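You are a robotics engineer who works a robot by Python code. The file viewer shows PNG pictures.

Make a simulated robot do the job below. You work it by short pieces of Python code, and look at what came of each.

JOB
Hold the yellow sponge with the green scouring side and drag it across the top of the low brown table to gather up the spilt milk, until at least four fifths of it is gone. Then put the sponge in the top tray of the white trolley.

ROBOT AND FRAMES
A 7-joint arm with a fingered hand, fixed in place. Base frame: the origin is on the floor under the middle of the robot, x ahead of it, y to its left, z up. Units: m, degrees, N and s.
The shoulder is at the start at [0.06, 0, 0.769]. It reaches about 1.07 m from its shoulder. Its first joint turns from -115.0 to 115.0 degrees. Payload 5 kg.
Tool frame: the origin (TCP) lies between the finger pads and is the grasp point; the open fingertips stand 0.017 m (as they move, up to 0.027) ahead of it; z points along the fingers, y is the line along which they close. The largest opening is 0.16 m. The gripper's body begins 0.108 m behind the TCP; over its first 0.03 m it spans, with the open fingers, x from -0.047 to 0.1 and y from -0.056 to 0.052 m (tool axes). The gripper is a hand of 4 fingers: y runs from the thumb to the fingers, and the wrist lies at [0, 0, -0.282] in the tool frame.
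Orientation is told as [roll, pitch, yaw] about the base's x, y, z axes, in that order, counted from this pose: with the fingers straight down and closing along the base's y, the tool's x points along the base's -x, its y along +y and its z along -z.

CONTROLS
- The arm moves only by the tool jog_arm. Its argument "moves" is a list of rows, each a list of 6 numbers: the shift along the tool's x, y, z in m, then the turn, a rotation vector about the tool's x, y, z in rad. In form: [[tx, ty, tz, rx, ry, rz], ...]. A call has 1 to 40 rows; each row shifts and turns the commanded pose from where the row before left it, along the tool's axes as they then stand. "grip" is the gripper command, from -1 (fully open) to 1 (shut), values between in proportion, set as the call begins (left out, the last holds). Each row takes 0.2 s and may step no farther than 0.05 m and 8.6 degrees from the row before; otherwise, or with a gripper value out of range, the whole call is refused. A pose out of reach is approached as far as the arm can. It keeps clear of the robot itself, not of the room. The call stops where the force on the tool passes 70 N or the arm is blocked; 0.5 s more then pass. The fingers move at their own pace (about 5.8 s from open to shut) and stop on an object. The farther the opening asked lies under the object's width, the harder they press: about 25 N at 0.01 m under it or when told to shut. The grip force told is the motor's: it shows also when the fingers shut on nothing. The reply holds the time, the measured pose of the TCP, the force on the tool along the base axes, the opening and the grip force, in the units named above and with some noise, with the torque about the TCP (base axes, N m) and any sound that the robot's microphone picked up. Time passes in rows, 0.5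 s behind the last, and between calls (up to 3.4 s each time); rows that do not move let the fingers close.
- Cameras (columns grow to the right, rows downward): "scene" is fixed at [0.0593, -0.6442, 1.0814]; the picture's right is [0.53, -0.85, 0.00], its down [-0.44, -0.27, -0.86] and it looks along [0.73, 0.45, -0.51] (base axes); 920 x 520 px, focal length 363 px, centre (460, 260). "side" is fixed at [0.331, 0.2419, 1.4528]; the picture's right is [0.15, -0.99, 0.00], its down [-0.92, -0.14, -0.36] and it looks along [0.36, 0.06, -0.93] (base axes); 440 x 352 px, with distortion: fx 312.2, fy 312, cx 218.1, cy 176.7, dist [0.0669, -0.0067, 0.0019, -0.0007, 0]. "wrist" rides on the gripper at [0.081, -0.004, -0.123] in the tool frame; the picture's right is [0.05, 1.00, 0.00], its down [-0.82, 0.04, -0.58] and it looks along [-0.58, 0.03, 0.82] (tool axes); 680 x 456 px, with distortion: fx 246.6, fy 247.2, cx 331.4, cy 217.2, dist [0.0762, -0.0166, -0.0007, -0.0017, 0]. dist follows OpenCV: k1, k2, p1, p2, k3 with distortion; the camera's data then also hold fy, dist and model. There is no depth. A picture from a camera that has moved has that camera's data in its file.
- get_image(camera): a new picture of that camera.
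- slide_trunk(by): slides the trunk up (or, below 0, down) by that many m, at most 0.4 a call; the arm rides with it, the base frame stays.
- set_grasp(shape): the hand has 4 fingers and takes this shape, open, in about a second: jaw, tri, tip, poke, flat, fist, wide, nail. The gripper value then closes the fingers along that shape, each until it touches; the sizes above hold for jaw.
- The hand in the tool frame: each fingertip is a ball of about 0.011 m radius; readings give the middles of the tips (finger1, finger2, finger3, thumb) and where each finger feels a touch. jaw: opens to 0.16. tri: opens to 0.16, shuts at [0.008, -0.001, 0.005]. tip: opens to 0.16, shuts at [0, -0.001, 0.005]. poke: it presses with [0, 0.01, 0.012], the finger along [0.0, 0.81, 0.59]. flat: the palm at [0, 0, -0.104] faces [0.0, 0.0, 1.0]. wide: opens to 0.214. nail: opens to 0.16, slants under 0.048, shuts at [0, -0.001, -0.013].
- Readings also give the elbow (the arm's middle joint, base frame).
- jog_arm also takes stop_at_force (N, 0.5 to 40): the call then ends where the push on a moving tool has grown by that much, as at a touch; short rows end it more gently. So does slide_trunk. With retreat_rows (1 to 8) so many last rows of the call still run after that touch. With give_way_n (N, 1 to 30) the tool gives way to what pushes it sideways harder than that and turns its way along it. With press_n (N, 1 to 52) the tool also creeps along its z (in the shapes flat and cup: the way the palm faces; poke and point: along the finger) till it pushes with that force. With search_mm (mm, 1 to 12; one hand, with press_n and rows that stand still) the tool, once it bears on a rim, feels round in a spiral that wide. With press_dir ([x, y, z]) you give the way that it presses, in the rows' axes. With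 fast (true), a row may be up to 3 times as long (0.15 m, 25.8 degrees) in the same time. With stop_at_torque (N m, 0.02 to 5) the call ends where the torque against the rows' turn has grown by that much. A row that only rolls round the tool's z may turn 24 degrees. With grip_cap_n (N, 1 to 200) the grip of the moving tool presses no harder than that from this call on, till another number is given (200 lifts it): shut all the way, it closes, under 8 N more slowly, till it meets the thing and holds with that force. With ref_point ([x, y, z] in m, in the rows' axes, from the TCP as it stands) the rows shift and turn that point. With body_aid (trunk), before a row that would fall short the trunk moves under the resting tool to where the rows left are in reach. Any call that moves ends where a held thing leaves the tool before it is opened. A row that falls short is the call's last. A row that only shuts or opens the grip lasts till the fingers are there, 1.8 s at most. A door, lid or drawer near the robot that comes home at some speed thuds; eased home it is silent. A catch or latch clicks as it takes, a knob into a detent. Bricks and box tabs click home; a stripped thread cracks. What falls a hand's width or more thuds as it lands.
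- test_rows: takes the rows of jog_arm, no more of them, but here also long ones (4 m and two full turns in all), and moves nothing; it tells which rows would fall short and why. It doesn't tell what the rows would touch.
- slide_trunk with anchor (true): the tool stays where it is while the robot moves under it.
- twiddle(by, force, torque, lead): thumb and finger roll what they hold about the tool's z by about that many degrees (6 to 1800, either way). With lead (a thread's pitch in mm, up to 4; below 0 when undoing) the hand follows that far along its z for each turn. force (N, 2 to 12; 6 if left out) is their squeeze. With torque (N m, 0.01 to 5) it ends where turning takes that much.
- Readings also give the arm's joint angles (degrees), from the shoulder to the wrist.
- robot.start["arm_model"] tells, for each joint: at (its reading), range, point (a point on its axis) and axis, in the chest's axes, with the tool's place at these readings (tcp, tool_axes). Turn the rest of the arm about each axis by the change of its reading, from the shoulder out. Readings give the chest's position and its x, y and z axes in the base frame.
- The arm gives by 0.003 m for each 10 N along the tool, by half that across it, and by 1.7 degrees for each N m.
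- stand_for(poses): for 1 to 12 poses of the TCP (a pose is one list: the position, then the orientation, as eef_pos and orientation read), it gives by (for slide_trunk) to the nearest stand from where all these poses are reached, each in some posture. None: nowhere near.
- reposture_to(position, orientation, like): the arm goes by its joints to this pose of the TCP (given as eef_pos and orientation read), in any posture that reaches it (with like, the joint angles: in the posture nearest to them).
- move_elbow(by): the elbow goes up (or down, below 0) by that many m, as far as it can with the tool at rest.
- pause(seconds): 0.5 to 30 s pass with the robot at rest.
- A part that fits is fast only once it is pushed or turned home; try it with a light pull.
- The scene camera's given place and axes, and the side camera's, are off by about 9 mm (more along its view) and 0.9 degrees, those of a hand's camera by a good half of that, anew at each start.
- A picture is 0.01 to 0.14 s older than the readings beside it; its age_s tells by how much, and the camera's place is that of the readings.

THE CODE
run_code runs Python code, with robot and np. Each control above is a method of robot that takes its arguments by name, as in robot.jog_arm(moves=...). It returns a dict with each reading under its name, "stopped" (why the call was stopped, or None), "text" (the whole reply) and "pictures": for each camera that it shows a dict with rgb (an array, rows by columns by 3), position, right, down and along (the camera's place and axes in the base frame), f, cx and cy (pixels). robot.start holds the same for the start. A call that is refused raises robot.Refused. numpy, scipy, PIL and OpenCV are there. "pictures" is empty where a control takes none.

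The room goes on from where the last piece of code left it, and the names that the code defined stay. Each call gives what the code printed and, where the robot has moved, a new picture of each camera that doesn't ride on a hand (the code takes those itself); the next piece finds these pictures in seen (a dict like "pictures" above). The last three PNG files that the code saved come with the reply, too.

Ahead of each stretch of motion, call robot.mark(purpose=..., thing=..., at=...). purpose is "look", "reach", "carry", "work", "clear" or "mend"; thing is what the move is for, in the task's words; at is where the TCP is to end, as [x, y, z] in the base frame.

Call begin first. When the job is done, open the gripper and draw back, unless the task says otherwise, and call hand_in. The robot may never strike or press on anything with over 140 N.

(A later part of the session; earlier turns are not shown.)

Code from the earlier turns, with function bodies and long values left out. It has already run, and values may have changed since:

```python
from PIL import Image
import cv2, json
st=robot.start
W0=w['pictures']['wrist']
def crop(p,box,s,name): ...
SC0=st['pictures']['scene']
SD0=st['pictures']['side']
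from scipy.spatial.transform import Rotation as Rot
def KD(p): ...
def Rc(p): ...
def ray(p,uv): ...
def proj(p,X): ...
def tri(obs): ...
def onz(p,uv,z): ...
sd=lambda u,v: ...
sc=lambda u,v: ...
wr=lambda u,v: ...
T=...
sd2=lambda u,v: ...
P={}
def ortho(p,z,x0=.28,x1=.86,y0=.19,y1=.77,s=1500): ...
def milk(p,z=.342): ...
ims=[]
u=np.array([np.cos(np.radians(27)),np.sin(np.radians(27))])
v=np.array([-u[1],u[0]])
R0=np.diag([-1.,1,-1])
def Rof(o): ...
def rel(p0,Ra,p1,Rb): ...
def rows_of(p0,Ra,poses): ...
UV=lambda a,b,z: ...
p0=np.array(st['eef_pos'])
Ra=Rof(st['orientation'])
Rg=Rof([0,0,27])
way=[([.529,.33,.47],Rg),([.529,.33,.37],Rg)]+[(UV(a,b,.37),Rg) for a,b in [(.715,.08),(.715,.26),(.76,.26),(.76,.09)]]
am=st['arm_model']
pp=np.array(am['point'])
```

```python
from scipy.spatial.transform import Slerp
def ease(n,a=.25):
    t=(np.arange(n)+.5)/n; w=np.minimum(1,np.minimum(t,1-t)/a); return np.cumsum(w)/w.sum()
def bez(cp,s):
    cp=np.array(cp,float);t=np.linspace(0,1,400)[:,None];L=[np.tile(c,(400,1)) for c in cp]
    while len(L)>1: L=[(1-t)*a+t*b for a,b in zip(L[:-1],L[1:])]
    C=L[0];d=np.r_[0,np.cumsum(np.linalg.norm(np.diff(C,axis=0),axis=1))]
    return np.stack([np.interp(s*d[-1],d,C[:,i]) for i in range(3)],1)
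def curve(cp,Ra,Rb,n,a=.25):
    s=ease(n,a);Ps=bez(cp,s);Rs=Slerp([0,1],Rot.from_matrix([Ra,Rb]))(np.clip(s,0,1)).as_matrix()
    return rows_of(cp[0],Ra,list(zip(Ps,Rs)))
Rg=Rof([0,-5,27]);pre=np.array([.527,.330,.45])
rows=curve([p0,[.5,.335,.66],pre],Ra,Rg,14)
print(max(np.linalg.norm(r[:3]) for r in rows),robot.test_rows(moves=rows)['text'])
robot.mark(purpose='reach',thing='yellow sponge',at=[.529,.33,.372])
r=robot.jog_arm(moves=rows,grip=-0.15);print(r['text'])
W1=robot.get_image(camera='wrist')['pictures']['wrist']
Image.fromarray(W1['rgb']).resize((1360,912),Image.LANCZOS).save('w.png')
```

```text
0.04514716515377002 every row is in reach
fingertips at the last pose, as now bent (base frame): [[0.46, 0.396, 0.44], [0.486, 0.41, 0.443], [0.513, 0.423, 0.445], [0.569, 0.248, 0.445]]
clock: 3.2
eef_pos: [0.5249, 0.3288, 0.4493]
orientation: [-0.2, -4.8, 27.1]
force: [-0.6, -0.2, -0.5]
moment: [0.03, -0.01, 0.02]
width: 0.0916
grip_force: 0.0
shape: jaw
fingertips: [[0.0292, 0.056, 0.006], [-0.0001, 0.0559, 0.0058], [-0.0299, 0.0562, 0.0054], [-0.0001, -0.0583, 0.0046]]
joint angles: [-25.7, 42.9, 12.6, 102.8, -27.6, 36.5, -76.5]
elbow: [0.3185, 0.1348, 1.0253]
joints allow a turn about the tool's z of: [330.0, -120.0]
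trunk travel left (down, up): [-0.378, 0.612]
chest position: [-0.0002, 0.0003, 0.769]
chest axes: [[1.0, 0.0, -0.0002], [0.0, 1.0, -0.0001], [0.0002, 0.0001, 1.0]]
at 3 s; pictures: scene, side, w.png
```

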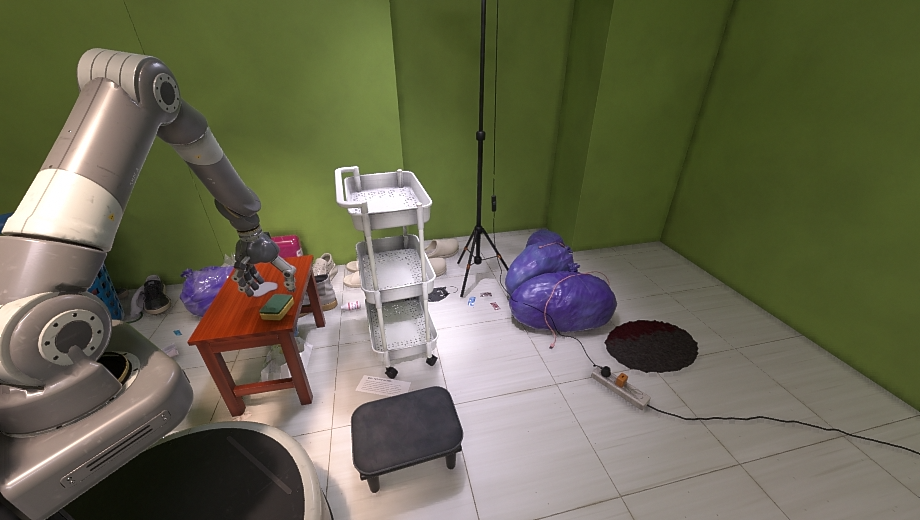

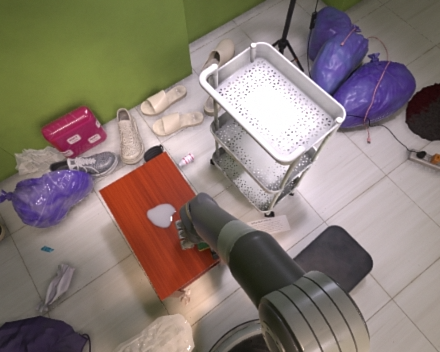

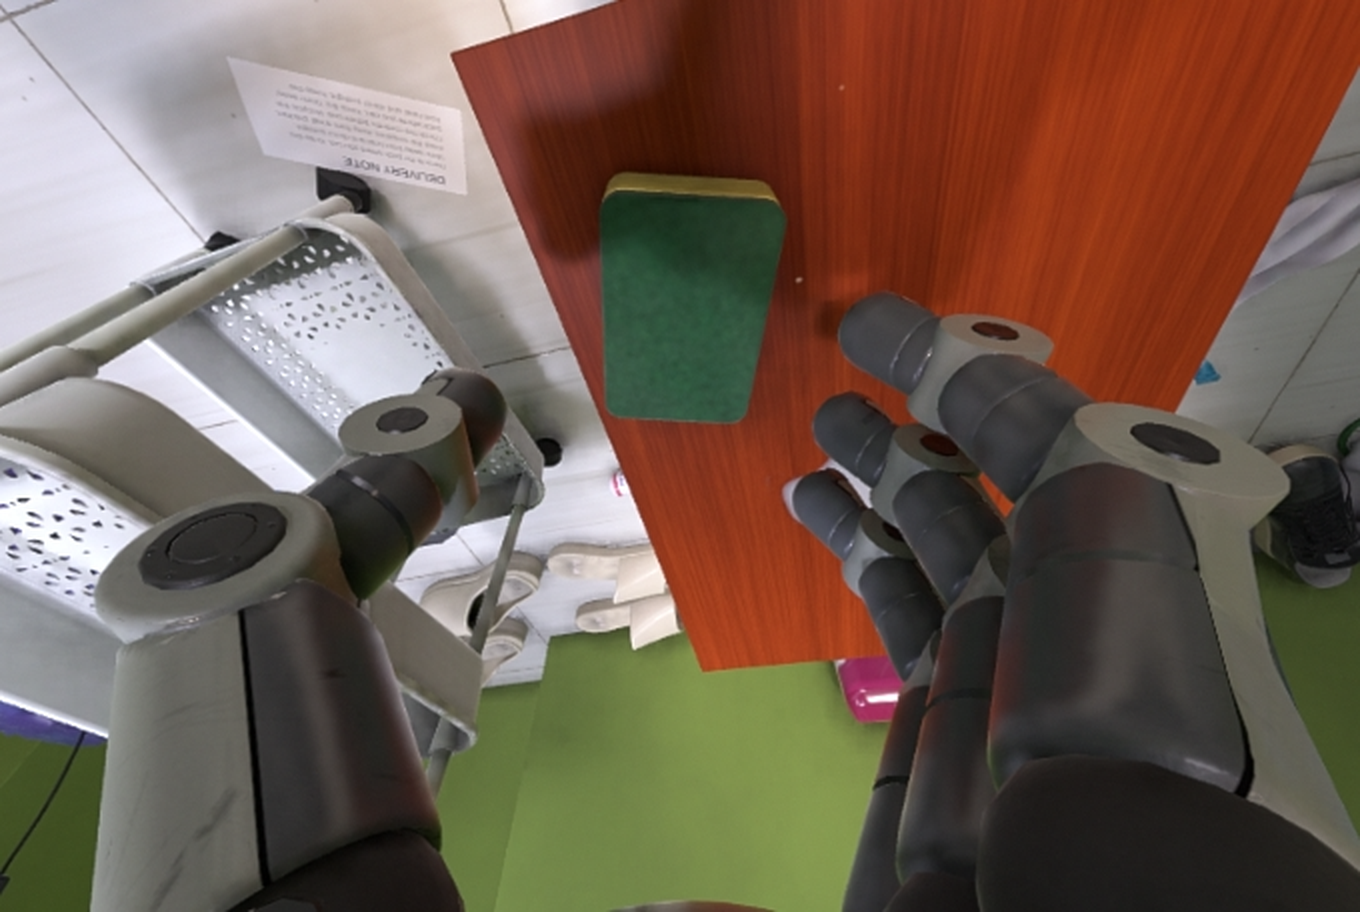

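```python
from scipy.optimize import least_squares
obs={k:{'sd':a,'sc':b,'w0':c} for k,(a,b,c) in T.items()}
w9=lambda a,b:(260+a/9-.5,140+b/9-.5); s14=lambda a,b:(235+a/14-.5,270+b/14-.5)
obs['B']['w1']=wr(703,671);obs['C']['w1']=wr(451,53);obs['C']['w0']=w9(66,218)
for k,a,b,c in [('sA',wr(745,424),w9(588,478),s14(550,335)),('sB',wr(606,416),w9(405,545),s14(812,350)),('sC',wr(599,189),w9(255,287),s14(602,603)),('sD',wr(788,201),w9(452,203),s14(330,590))]:
    obs[k].update(w1=a,w0=b,sc=c)
obs['crumb']={'w0':w9(569,249),'w1':wr(799,280)}
obs['crumb2']={'w0':w9(464,48),'w1':wr(842,88)}
obs['p1']={'w1':wr(227,56),'w0':wr(455,337),'sc':sc(945,997)} if False else {'w1':wr(227,56),'w0':wr(455,337)}
obs['p2']={'w1':wr(265,154),'w0':wr(473,367),'sc':sc(965,930),'sd':sd2(501,950)}
obs['p3']={'w1':wr(467,195),'sc':sc(776,901),'sd':sd(1002,553)}
w6=lambda a,b:(180+a/6-.5,250+b/6-.5); s9=lambda a,b:(325+a/9-.5,155+b/9-.5)
obs['farR']={'sd':sd2(342,100),'sc':s9(670,135),'w0':w6(548,915)}
obs['nearR']={'sd':sd2(770,474),'sc':s9(848,437)}
obs['foot']={'sd':sd2(337,184),'sc':s9(680,292),'w0':w6(570,748)}
obs['hFar']={'sd':sd2(150,205),'sc':s9(280,108)}
obs['hNear']={'sd':sd2(582,618),'sc':s9(355,425)}
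cams={'sd':SD0,'sc':SC0,'w0':W0,'w1':W1};grp={'sd':0,'sc':1,'w0':2,'w1':2}
def adj(p,e):
    q=dict(p);R=Rc(p);q['position']=p['position']+R@e[:3];R=R@Rot.from_rotvec(e[3:]).as_matrix();q['right'],q['down'],q['along']=R.T;return q
def solve(extra=None):
    keys=list(obs);X0=np.array([tri([(cams[c],uv) for c,uv in obs[k].items()])[0] for k in keys])
    def res(x):
        E=x[:18].reshape(3,6);X=dict(zip(keys,x[18:].reshape(-1,3)));C={c:adj(cams[c],E[grp[c]]) for c in cams};o=[]
        for k in keys:
            for c,uv in obs[k].items(): o+=list((proj(C[c],X[k])[0]-uv)/.5)
        for i,s in enumerate((1,1,.55)): o+=list(E[i,:3]/(.006*s))+list(E[i,3:]/(np.radians(.55)*s))
        for k in ('p1','p2','p3'): o.append((X[k][2]-.001)/.001)
        for k in 'ABD': o.append((X[k][2]-X['C'][2])/.0005)
        for k in ('crumb','crumb2'): o.append((X[k][2]-X['C'][2])/.001)
        for k in ('sA','sB','sD'): o.append((X[k][2]-X['sC'][2])/.0007)
        if extra: o+=extra(X,C)
        return np.array(o)
    s=least_squares(res,np.r_[np.zeros(18),X0.ravel()],loss='soft_l1',x_scale=.01)
    sig=np.sqrt(np.diag(np.linalg.inv(s.jac.T@s.jac)))[18:].reshape(-1,3)
    X=dict(zip(keys,s.x[18:].reshape(-1,3)));print(s.cost,len(s.fun));print(s.x[:18].reshape(3,6))
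    for k,g in zip(keys,sig):print(k,X[k],g)
    return s.x[:18].reshape(3,6),X
E,X=solve()
S=np.array([X[k] for k in('sA','sB','sC','sD')]);print(S.mean(0));d=(S[0]+S[1]-S[2]-S[3])/2;e=(S[0]+S[3]-S[1]-S[2])/2
print(np.linalg.norm(d),np.degrees(np.arctan2(d[1],d[0])),np.linalg.norm(e),np.degrees(np.arctan2(e[1],e[0]))-90)
Rn=Rof(r['orientation']);tips=np.array(r['eef_pos'])+np.array(r['fingertips'])@Rn.T
print(proj(W1,tips)*2+1,proj(adj(W1,E[2]),tips)*2+1)
im=cv2.resize(seen['scene']['rgb'][220:330,220:330],None,fx=9,fy=9,interpolation=cv2.INTER_CUBIC)
for q in proj(adj(SC0,E[1]),tips): cv2.circle(im,tuple(int(x) for x in (q+.5-220)*9),32,(0,255,255),1)
Image.fromarray(im).save('sc.png')
```

```text
11.52116284500227 139
[[-0.0014  0.0007  0.0032 -0.0001 -0.0112 -0.0023]
 [-0.0014 -0.0018 -0.0092  0.002  -0.0028  0.0032]
 [ 0.0005 -0.0004  0.0015  0.0008  0.0025 -0.0015]]
A [0.6279 0.7469 0.3502] [0.003  0.0026 0.0023]
B [0.8242 0.5438 0.3501] [0.003  0.0025 0.0022]
C [0.495  0.2291 0.3502] [0.0025 0.0023 0.0022]
D [0.2992 0.437  0.3502] [0.0026 0.0026 0.0023]
sA [0.5521 0.3868 0.3841] [0.0024 0.0023 0.0023]
sB [0.5805 0.3299 0.3839] [0.0025 0.0022 0.0023]
sC [0.4969 0.2873 0.3839] [0.0024 0.0022 0.0022]
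sD [0.4687 0.3431 0.3838] [0.0024 0.0023 0.0023]
crumb [0.4949 0.3786 0.3504] [0.0024 0.0023 0.0024]
crumb2 [0.4363 0.347  0.3504] [0.0024 0.0023 0.0024]
p1 [ 0.6778 -0.0249  0.001 ] [0.0034 0.0032 0.001 ]
p2 [0.7452 0.005  0.001 ] [0.0034 0.003  0.001 ]
p3 [0.6791 0.1792 0.0011] [0.0031 0.0027 0.001 ]
farR [1.0773 0.2607 0.6808] [0.0038 0.0032 0.0027]
nearR [ 0.8469 -0.0079  0.6811] [0.0034 0.0031 0.0032]
foot [1.0715 0.2576 0.6141] [0.0039 0.0032 0.0029]
hFar [0.9593 0.3621 0.7064] [0.0036 0.0033 0.0033]
hNear [0.7287 0.0935 0.7048] [0.003  0.0028 0.0031]
[0.5245 0.3368 0.3839]
0.0939582567872985 27.31904133048788 0.06305488437492134 26.721398114458594
[[881.3653 326.2377]
 [850.8317 418.0148]
 [828.1878 492.4192]
 [469.7254 403.3222]] [[880.4741 327.358 ]
 [849.5583 419.8241]
 [826.6609 494.6776]
 [464.467  404.3623]]
at 3 s; pictures: sc.png
```

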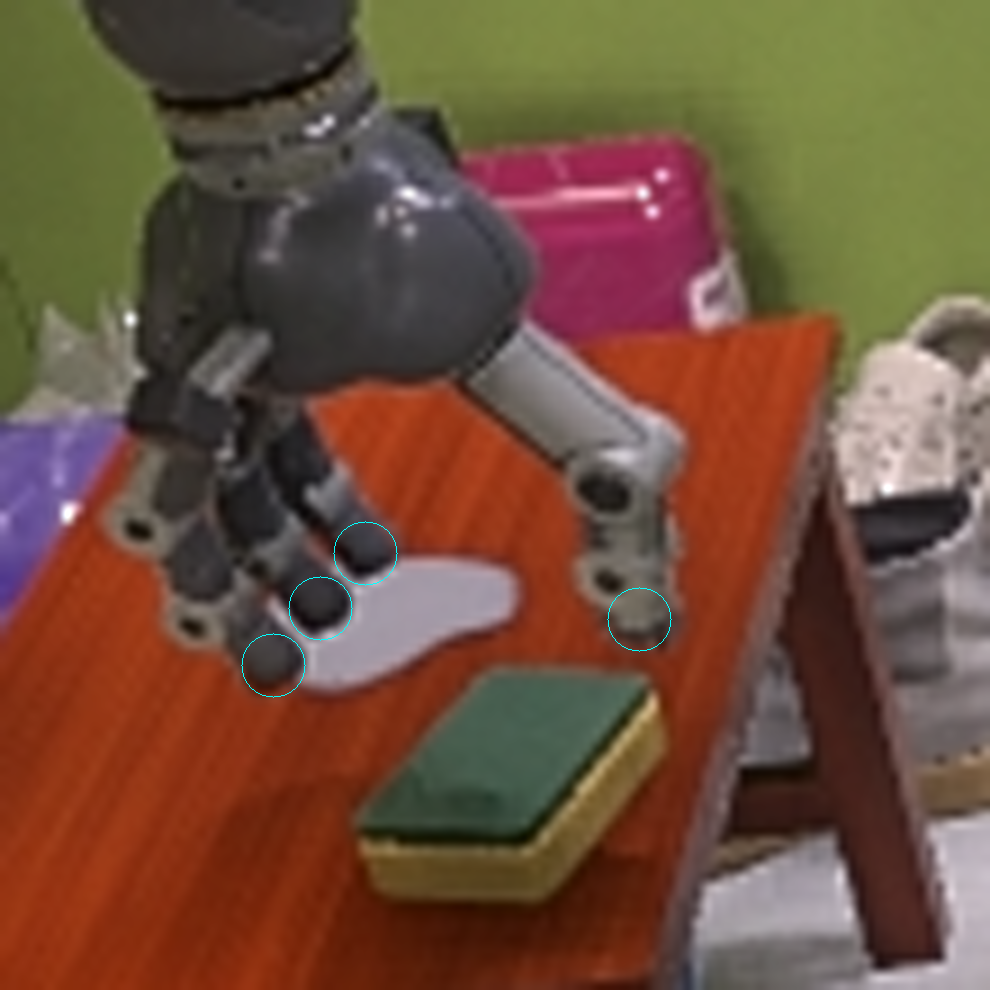

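```python
g=np.array([.5238,.3372,.376]);Rg=Rof([0,-5,27.2])
robot.mark(purpose='reach',thing='yellow sponge',at=g.tolist())
rows=curve([r['eef_pos'],g+[0,0,.04],g],Rof(r['orientation']),Rg,6,.35)
r=robot.jog_arm(moves=rows,grip=-0.03);print(r['text'])
if r['stopped'] is None and abs(r['force'][2])<3 and np.linalg.norm(np.array(r['eef_pos'])-g)<.004:
    r=robot.jog_arm(moves=[[0]*6],grip=1,grip_cap_n=18);print(r['text'])
W2=robot.get_image(camera='wrist')['pictures']['wrist']
Image.fromarray(W2['rgb']).resize((1360,912),Image.LANCZOS).save('w.png')
crop(robot.get_image(camera='scene')['pictures']['scene'],(220,240,330,350),9,'sc.png')
```

```text
clock: 4.8
eef_pos: [0.5261, 0.3383, 0.3777]
orientation: [0.3, -5.3, 26.9]
force: [-0.4, 0.4, -0.2]
moment: [-0.01, 0.0, -0.01]
width: 0.0815
grip_force: 0.2
shape: jaw
fingertips: [[0.0303, 0.052, 0.0057], [-0.0002, 0.0522, 0.0061], [-0.0299, 0.0518, 0.0066], [0.0001, -0.0543, 0.0034]]
joint angles: [-28.0, 51.6, 10.6, 100.0, -28.0, 29.0, -71.7]
elbow: [0.3477, 0.159, 0.9794]
joints allow a turn about the tool's z of: [320.0, -120.0]
trunk travel left (down, up): [-0.378, 0.612]
chest position: [-0.0003, 0.0003, 0.769]
chest axes: [[1.0, 0.0, 0.0], [0.0, 1.0, -0.0001], [0.0, 0.0001, 1.0]]
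clock: 9.5
eef_pos: [0.5267, 0.3386, 0.3778]
orientation: [0.1, -5.2, 27.0]
force: [0.3, -0.9, 2.6]
mean force: [-0.21, 0.3, 1.0]
moment: [-0.05, -0.04, 0.03]
width: 0.031
grip_force: 18.3
shape: jaw
fingertips: [[0.0294, -0.0003, 0.0054], [0.0002, 0.0017, 0.0051], [-0.0297, 0.0006, 0.0051], [-0.0002, -0.0504, 0.0031]]
joint angles: [-28.1, 51.5, 10.4, 100.1, -28.1, 29.0, -71.5]
elbow: [0.3464, 0.1615, 0.9801]
joints allow a turn about the tool's z of: [320.0, -120.0]
trunk travel left (down, up): [-0.378, 0.612]
chest position: [-0.0003, 0.0003, 0.769]
chest axes: [[1.0, -0.0002, 0.0], [0.0002, 1.0, -0.0001], [0.0, 0.0001, 1.0]]
at 10 s; pictures: scene, side, w.png, sc.png
```

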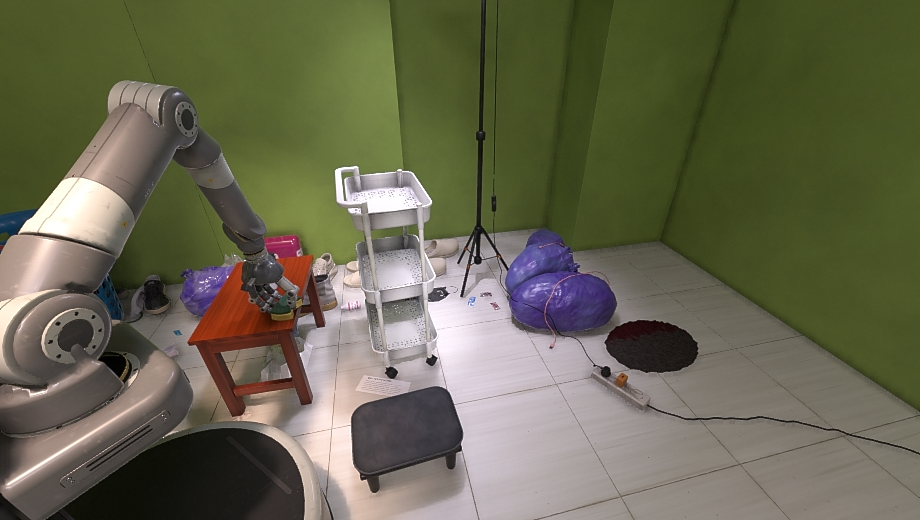

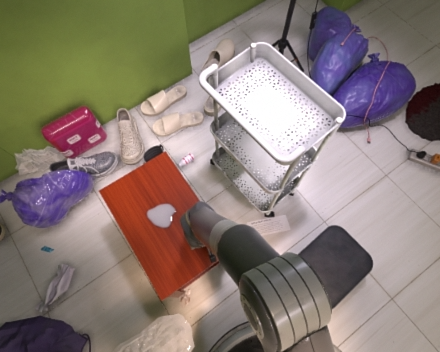

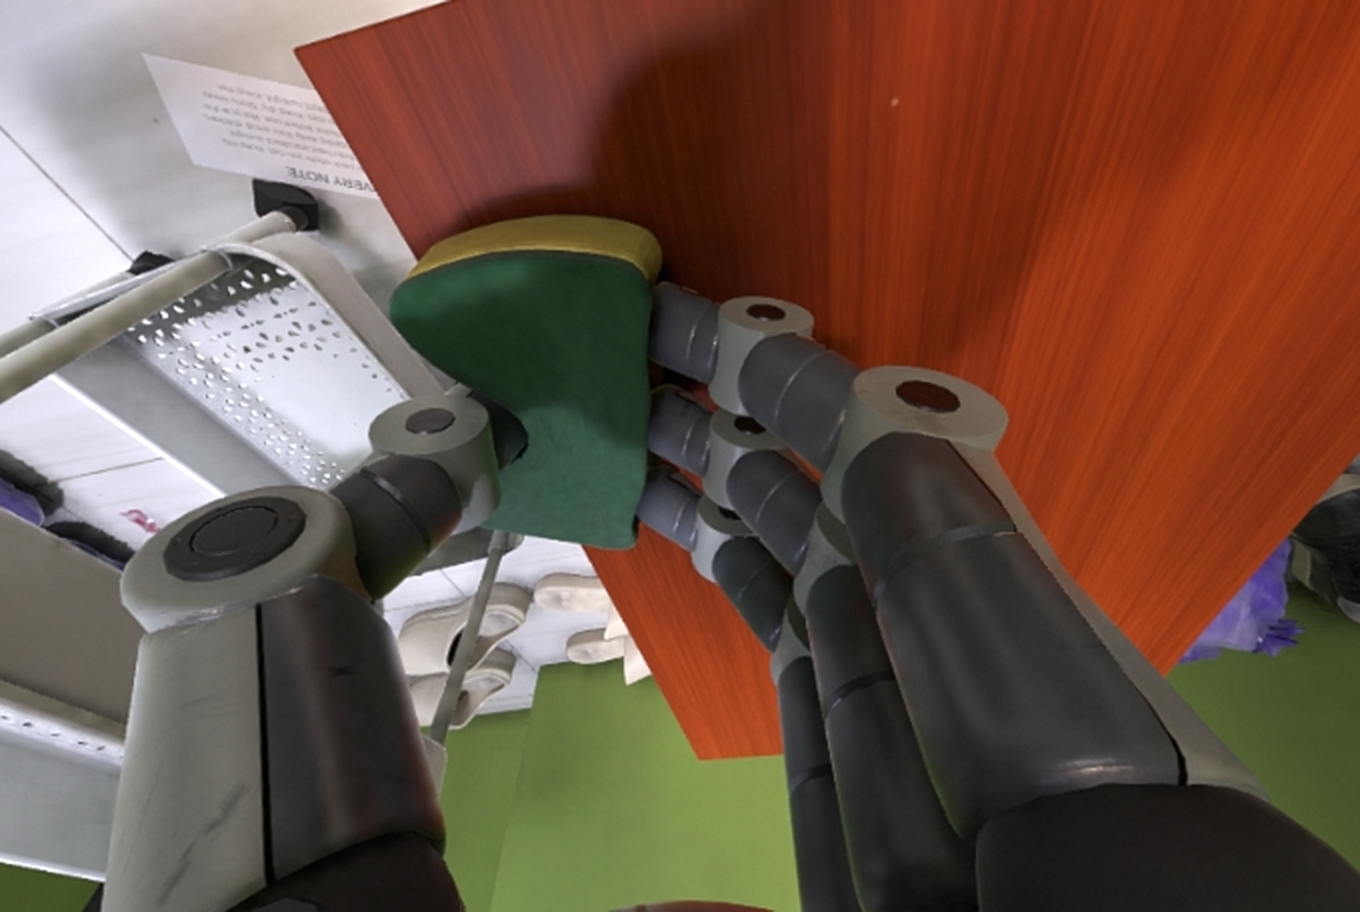

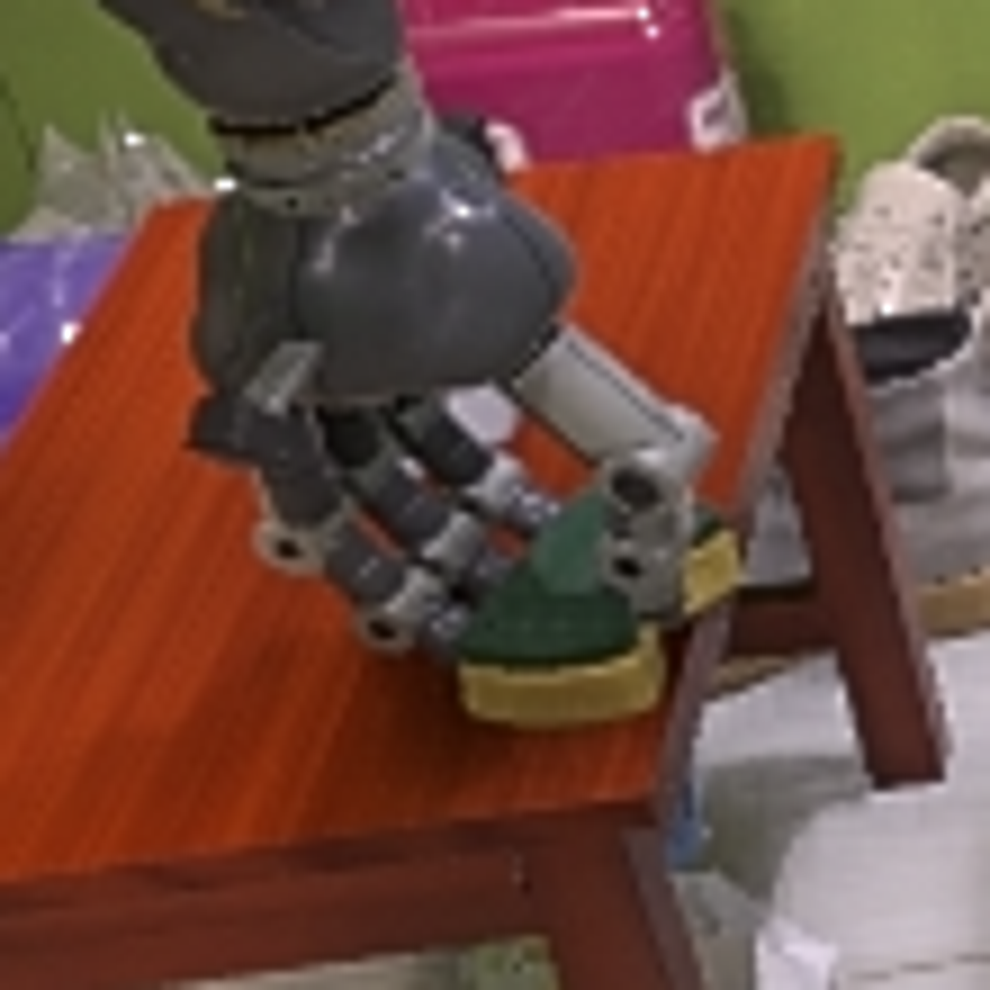

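```python
SDa=adj(SD0,E[0]);SCa=adj(SC0,E[1])
from scipy import ndimage
def milk(p,z=.3505):
    im,Xg,Yg=ortho(p,z,.48,.68,.41,.61,2000)
    m=(im[...,2].astype(float)>0.75*im[...,0])&(im[...,2]>100)
    l,n=ndimage.label(m)
    if n: m=l==np.argmax(np.bincount(l.ravel())[1:])+1
    return im,np.stack([Xg[m],Yg[m]],1)
for p in (SDa,SCa,adj(W0,E[2])):
    im,pts=milk(p);print(len(pts)/4e6,pts.mean(0),np.array([(pts@u).min(),(pts@u).max(),(pts@v).min(),(pts@v).max()]))
for k in 'ABCD':print(k,X[k][:2]@u,X[k][:2]@v)
p=np.array(r['eef_pos']);print(p[:2]@u,p[:2]@v)
tgt=UV(.715,.115,p[2])
down=(Rg.T@[0,0,-1]).tolist()
rows=curve([p,UV(.71,.085,p[2]),tgt],Rg,Rg,11,.3)
robot.mark(purpose='work',thing='drag the sponge across the table to the spilt milk',at=tgt.tolist())
r=robot.jog_arm(moves=rows,grip=1,grip_cap_n=10,press_n=3,press_dir=down);print(r['text'])
def look():
    global Wn,SCn,SDn
    Wn=adj(robot.get_image(camera='wrist')['pictures']['wrist'],E[2])
    Image.fromarray(Wn['rgb']).resize((1360,912),Image.LANCZOS).save('w.png')
    SCn=adj(robot.get_image(camera='scene')['pictures']['scene'],E[1]);SDn=adj(robot.get_image(camera='side')['pictures']['side'],E[0])
look();crop(SCn,(220,230,330,340),9,'sc.png')
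```

```text
0.006063 [0.5737 0.4993] [0.6901 0.7762 0.1339 0.2333]
0.00591925 [0.5744 0.5023] [0.6921 0.7778 0.1366 0.2351]
0.00622525 [0.5757 0.5004] [0.6903 0.7795 0.133  0.234 ]
A 0.8985086016115897 0.3804381155144692
B 0.9812139913403799 0.11038210537815805
C 0.545079351270846 -0.020627421857213304
D 0.46499101315261315 0.2535584249906057
0.6230143195018238 0.06257801287736213
clock: 12.3
eef_pos: [0.5847, 0.426, 0.3773]
orientation: [0.1, -5.2, 26.9]
force: [-0.1, -1.8, 2.8]
moment: [-0.1, -0.05, -0.04]
width: 0.0303
grip_force: 10.2
shape: jaw
fingertips: [[0.0295, 0.0007, 0.0061], [-0.0002, 0.0022, 0.0055], [-0.0303, 0.0016, 0.0049], [0.0003, -0.0509, 0.0044]]
joint angles: [-31.9, 61.8, 12.0, 76.7, -30.2, 44.6, -77.0]
elbow: [0.3604, 0.1969, 0.9164]
joints allow a turn about the tool's z of: [310.0, -110.0]
trunk travel left (down, up): [-0.378, 0.612]
chest position: [-0.0003, 0.0003, 0.769]
chest axes: [[1.0, -0.0001, 0.0001], [0.0001, 1.0, -0.0001], [-0.0001, 0.0001, 1.0]]
at 12 s; pictures: scene, side, w.png, sc.png
```

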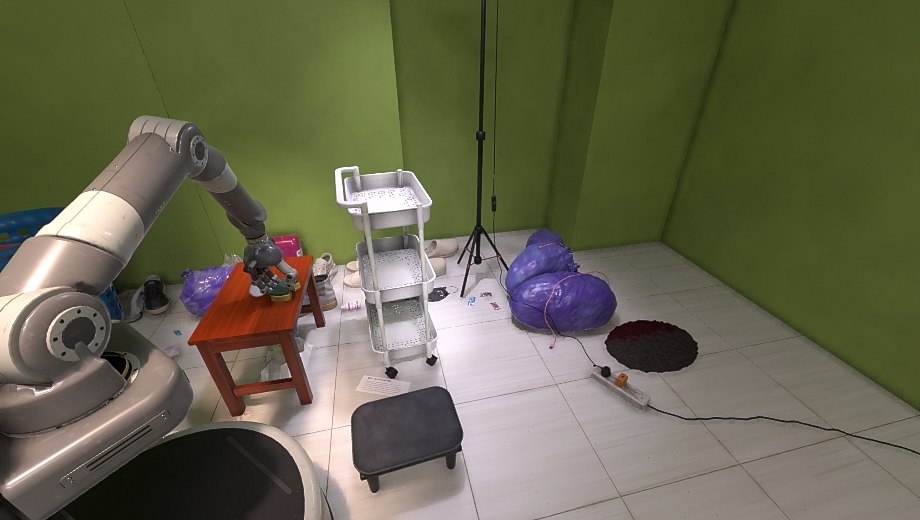

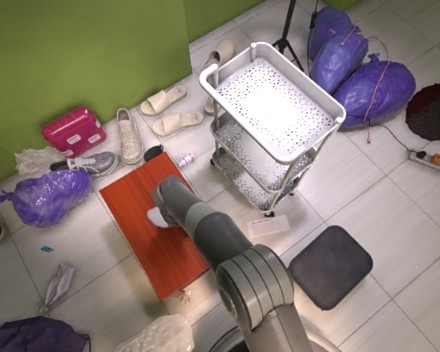

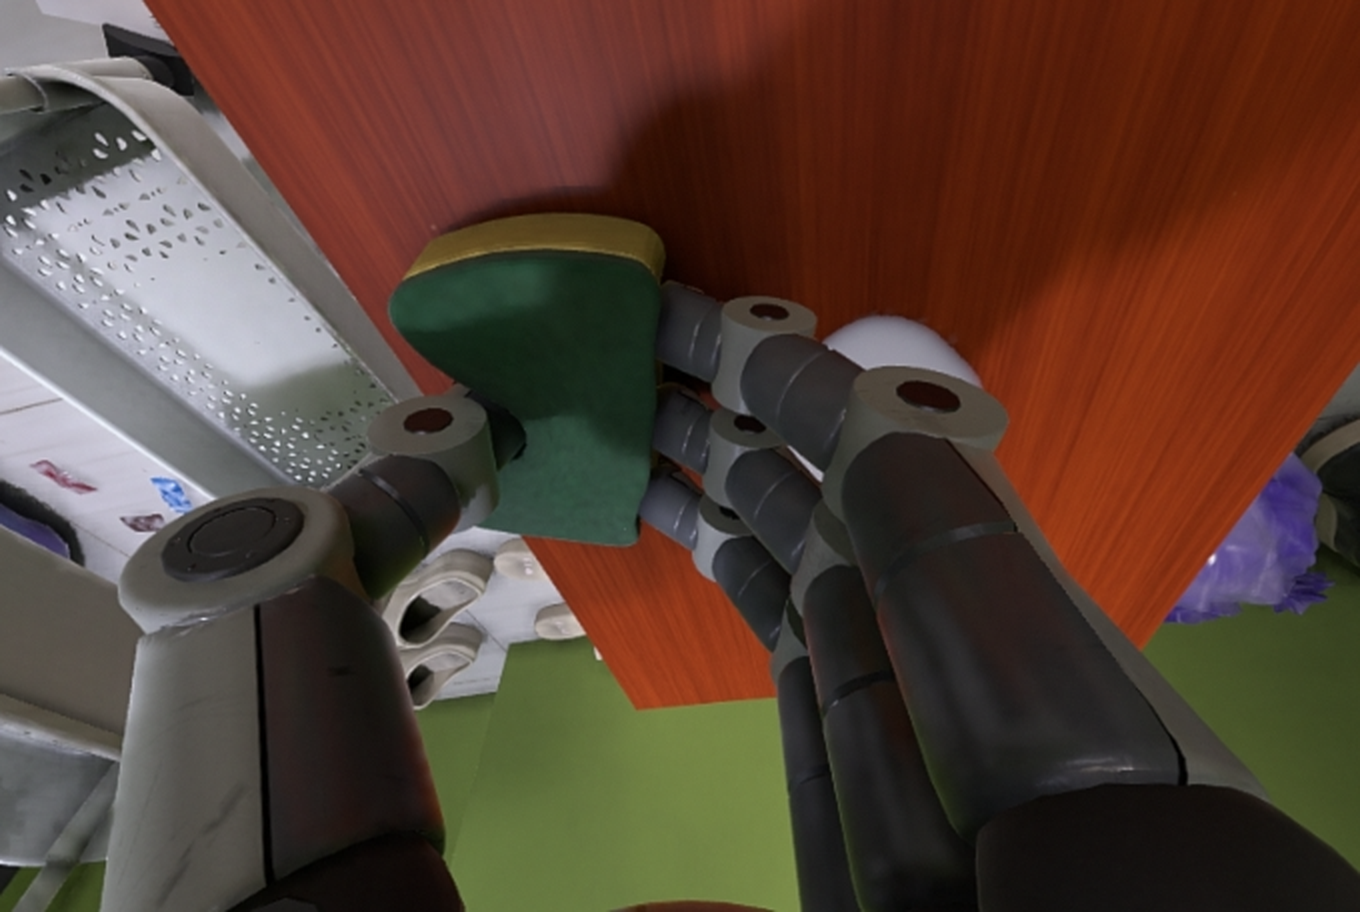

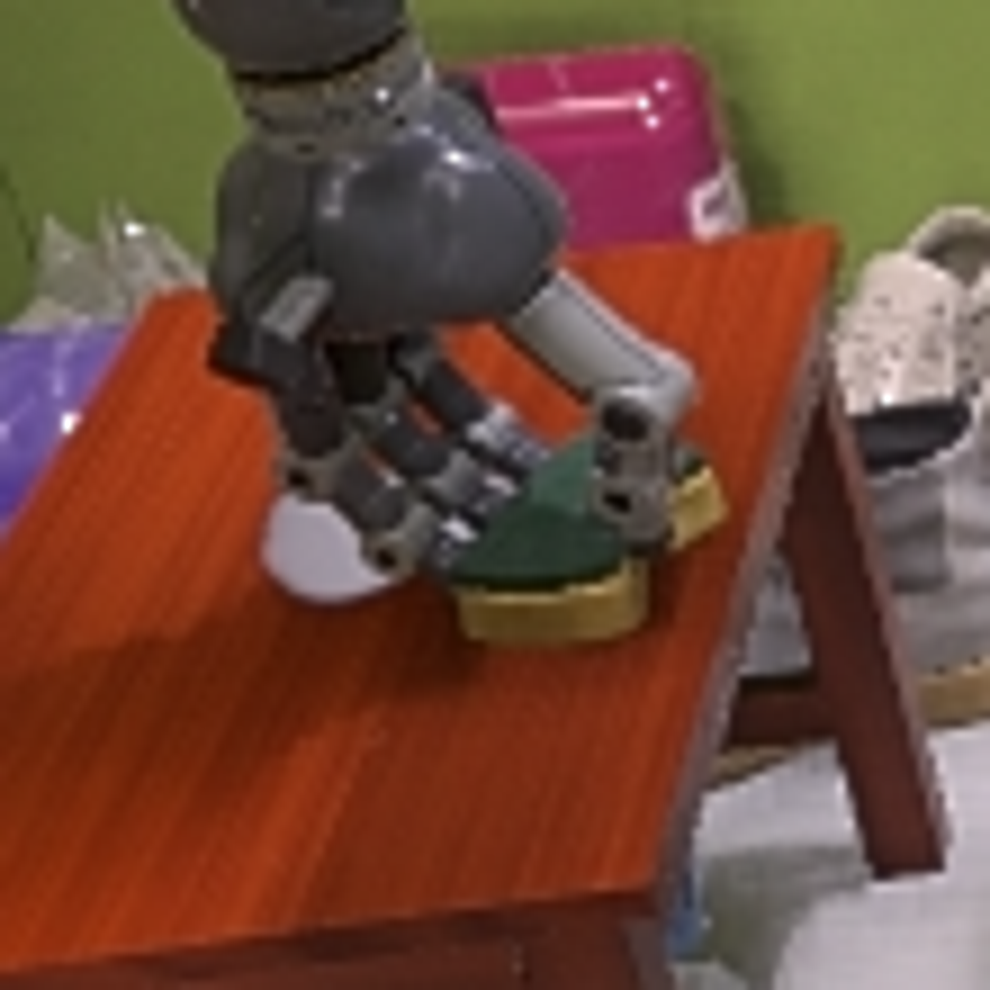

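```python
p=np.array(r['eef_pos']);tgt=UV(.727,.285,p[2])
rows=curve([p,UV(.732,.14,p[2]),UV(.727,.18,p[2]),tgt],Rg,Rg,24,.12)
print(robot.test_rows(moves=rows)['text'])
robot.mark(purpose='work',thing='wipe up the spilt milk with the sponge',at=tgt.tolist())
r=robot.jog_arm(moves=rows,press_n=4,press_dir=down);print(r['text'])
look();crop(SCn,(200,220,330,340),8,'sc.png');crop(SDn,(80,130,260,310),5,'sd.png')
```

```text
every row is in reach
fingertips at the last pose, as now bent (base frame): [[0.491, 0.572, 0.368], [0.517, 0.587, 0.371], [0.544, 0.6, 0.374], [0.541, 0.54, 0.372]]
clock: 17.6
eef_pos: [0.5184, 0.5824, 0.3734]
orientation: [-0.1, -5.3, 27.0]
force: [2.6, -3.0, 3.7]
moment: [-0.2, -0.12, -0.03]
width: 0.0307
grip_force: 10.4
shape: jaw
fingertips: [[0.0295, 0.0007, 0.0061], [-0.0002, 0.0022, 0.0055], [-0.0303, 0.0016, 0.0049], [0.0003, -0.0509, 0.0044]]
joint angles: [-47.5, 71.8, 11.2, 55.0, -32.4, 58.3, -71.5]
elbow: [0.3109, 0.2825, 0.8531]
joints allow a turn about the tool's z of: [280.0, -110.0]
trunk travel left (down, up): [-0.378, 0.612]
chest position: [-0.0004, 0.0002, 0.769]
chest axes: [[1.0, -0.0001, 0.0001], [0.0001, 1.0, 0.0], [-0.0001, 0.0, 1.0]]
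at 18 s; pictures: scene, side, w.png, sc.png, sd.png
```

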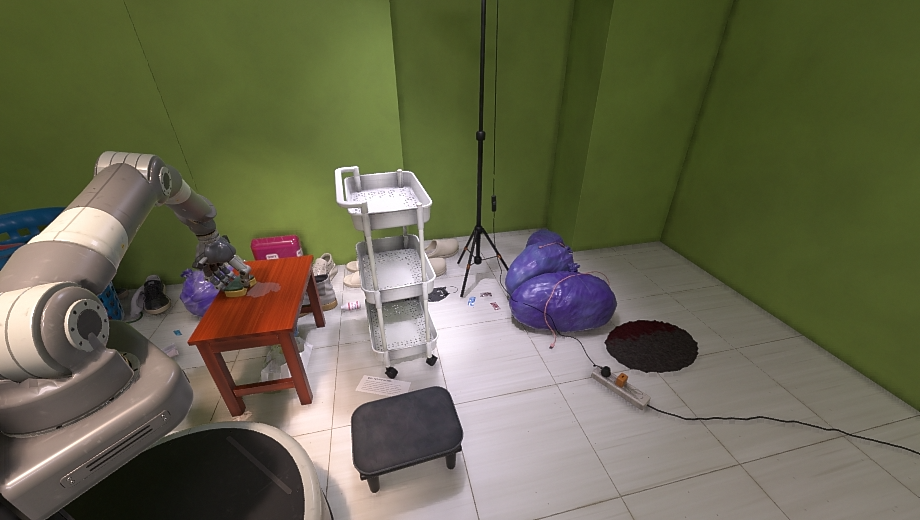

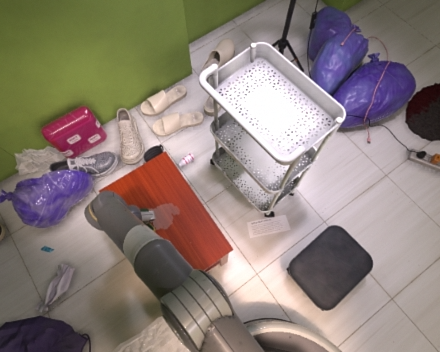

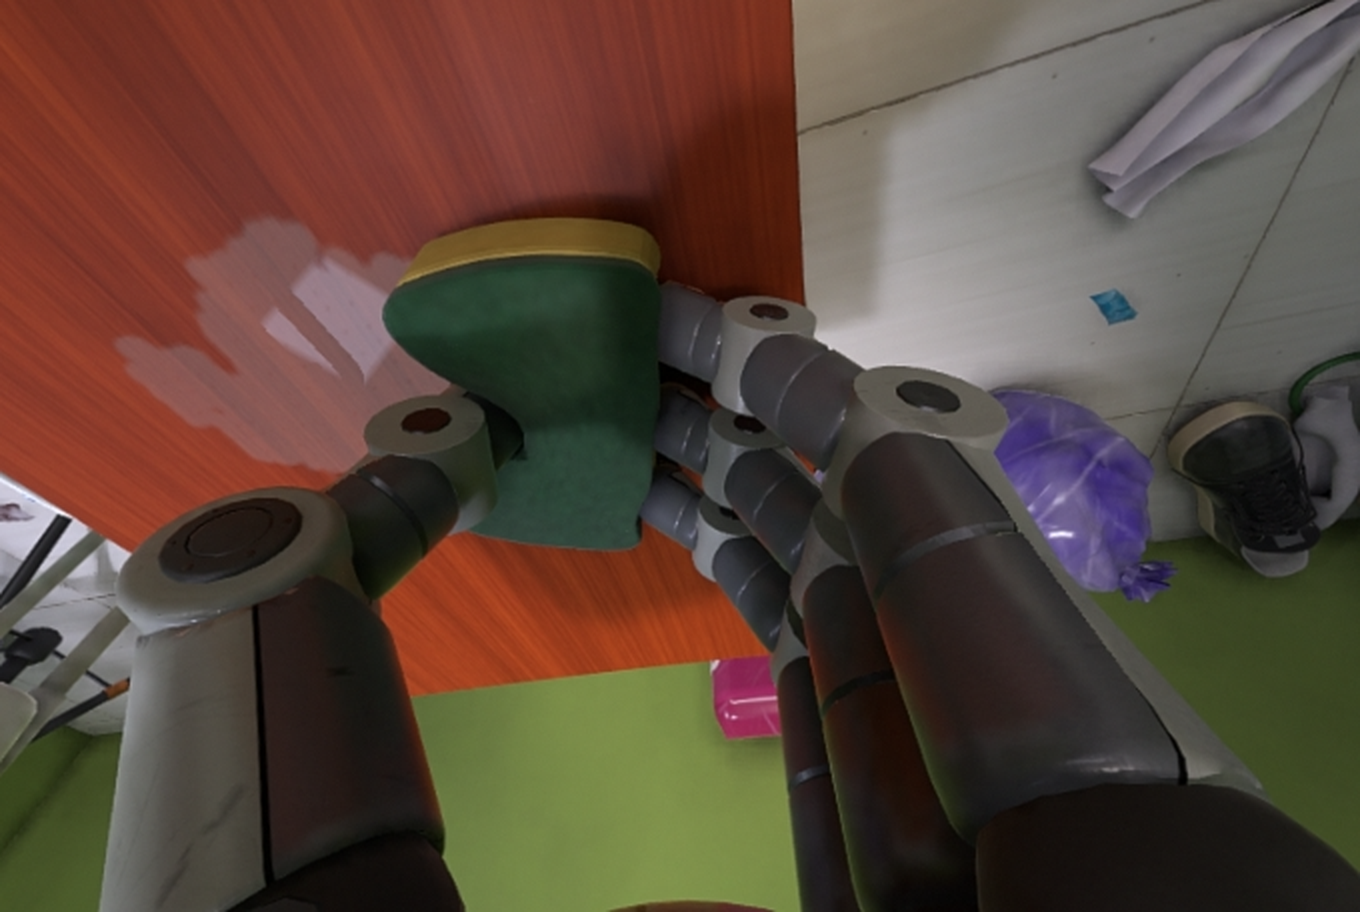

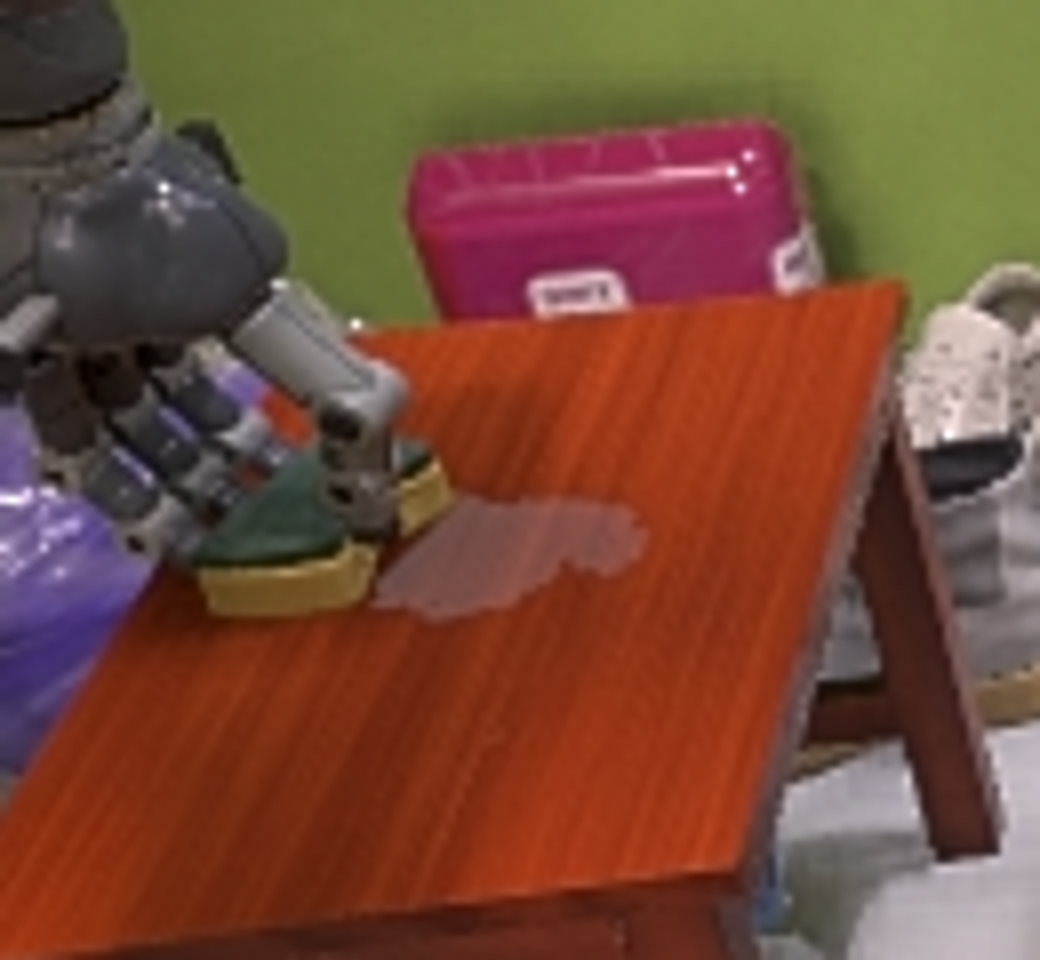

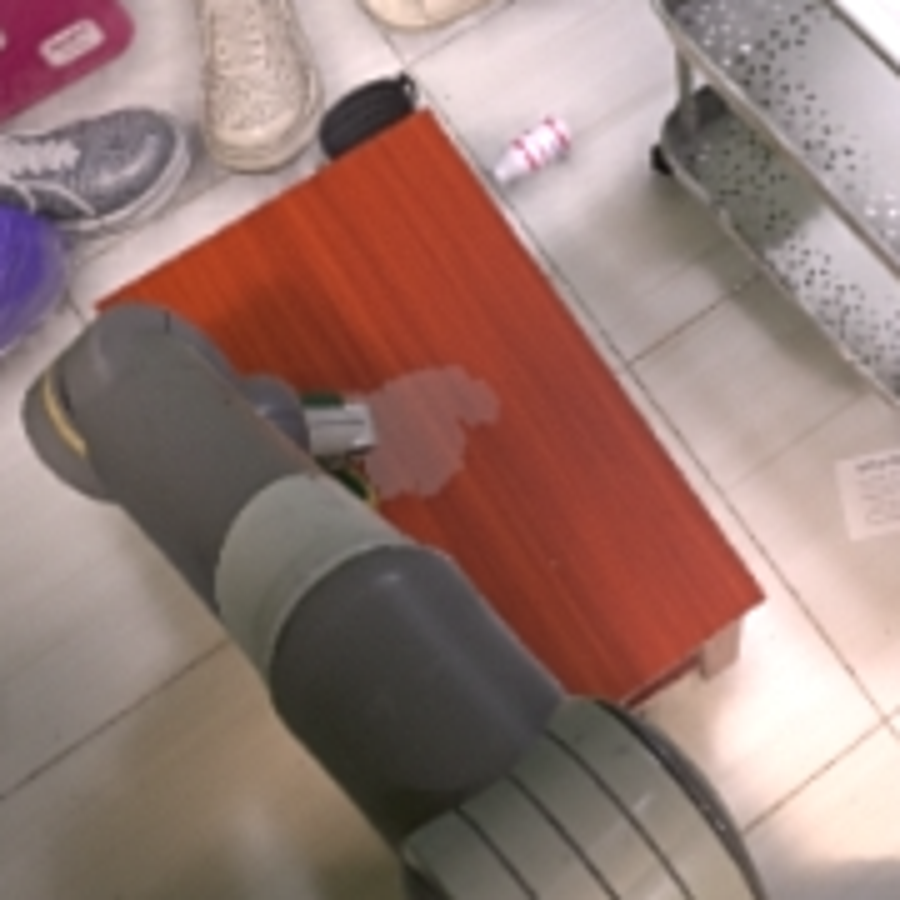

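```python
def orthouv(p,z=.3505,u0=.63,u1=.85,v0=.05,v1=.33,s=2000):
    A,B=np.meshgrid(np.arange(u1,u0,-1/s),np.arange(v1,v0,-1/s),indexing='ij')
    Pn=np.c_[np.outer(A.ravel(),u)+np.outer(B.ravel(),v),np.full(A.size,z)]
    uv=proj(p,Pn).reshape(*A.shape,2).astype(np.float32);im=cv2.remap(p['rgb'],uv[...,0],uv[...,1],cv2.INTER_CUBIC)
    for a in np.arange(.64,u1,.02): y=int((u1-a)*s);cv2.line(im,(0,y),(8,y),(255,255,0));cv2.putText(im,'%.2f'%a,(10,y+4),0,.35,(255,255,0))
    for b in np.arange(.06,v1,.02): x=int((v1-b)*s);cv2.line(im,(x,0),(x,8),(255,255,0));cv2.putText(im,'%.2f'%b,(x-12,20),0,.35,(255,255,0))
    return im
hist=[(SCn,SDn,Wn)]
p=np.array(r['eef_pos']);tgt=UV(.742,.115,p[2])
rows=curve([p,UV(.742,.27,p[2]),UV(.738,.22,p[2]),tgt],Rg,Rg,24,.12)
robot.mark(purpose='work',thing='wipe up the spilt milk with the sponge',at=tgt.tolist())
r=robot.jog_arm(moves=rows,press_n=4,press_dir=down);print(r['text'])
look();hist.append((SCn,SDn,Wn));crop(SCn,(200,220,330,340),8,'sc.png')
Image.fromarray(np.vstack([np.hstack([orthouv(q) for q in h]) for h in hist[-2:]])).save('o.png')
```

```text
clock: 22.9
eef_pos: [0.6074, 0.4429, 0.373]
orientation: [0.2, -5.2, 27.0]
force: [-2.0, 2.5, 4.2]
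moment: [-0.07, -0.05, 0.0]
width: 0.0304
grip_force: 10.0
shape: jaw
fingertips: [[0.0294, 0.0022, 0.006], [0.0, 0.0031, 0.0053], [-0.0303, 0.0015, 0.006], [0.0003, -0.0509, 0.0044]]
joint angles: [-32.1, 65.8, 12.6, 68.5, -31.1, 49.3, -80.1]
elbow: [0.3657, 0.2002, 0.8923]
joints allow a turn about the tool's z of: [310.0, -100.0]
trunk travel left (down, up): [-0.378, 0.612]
chest position: [-0.0004, 0.0003, 0.769]
chest axes: [[1.0, 0.0, 0.0002], [0.0, 1.0, -0.0001], [-0.0002, 0.0001, 1.0]]
at 23 s; pictures: scene, side, w.png, sc.png, o.png
```

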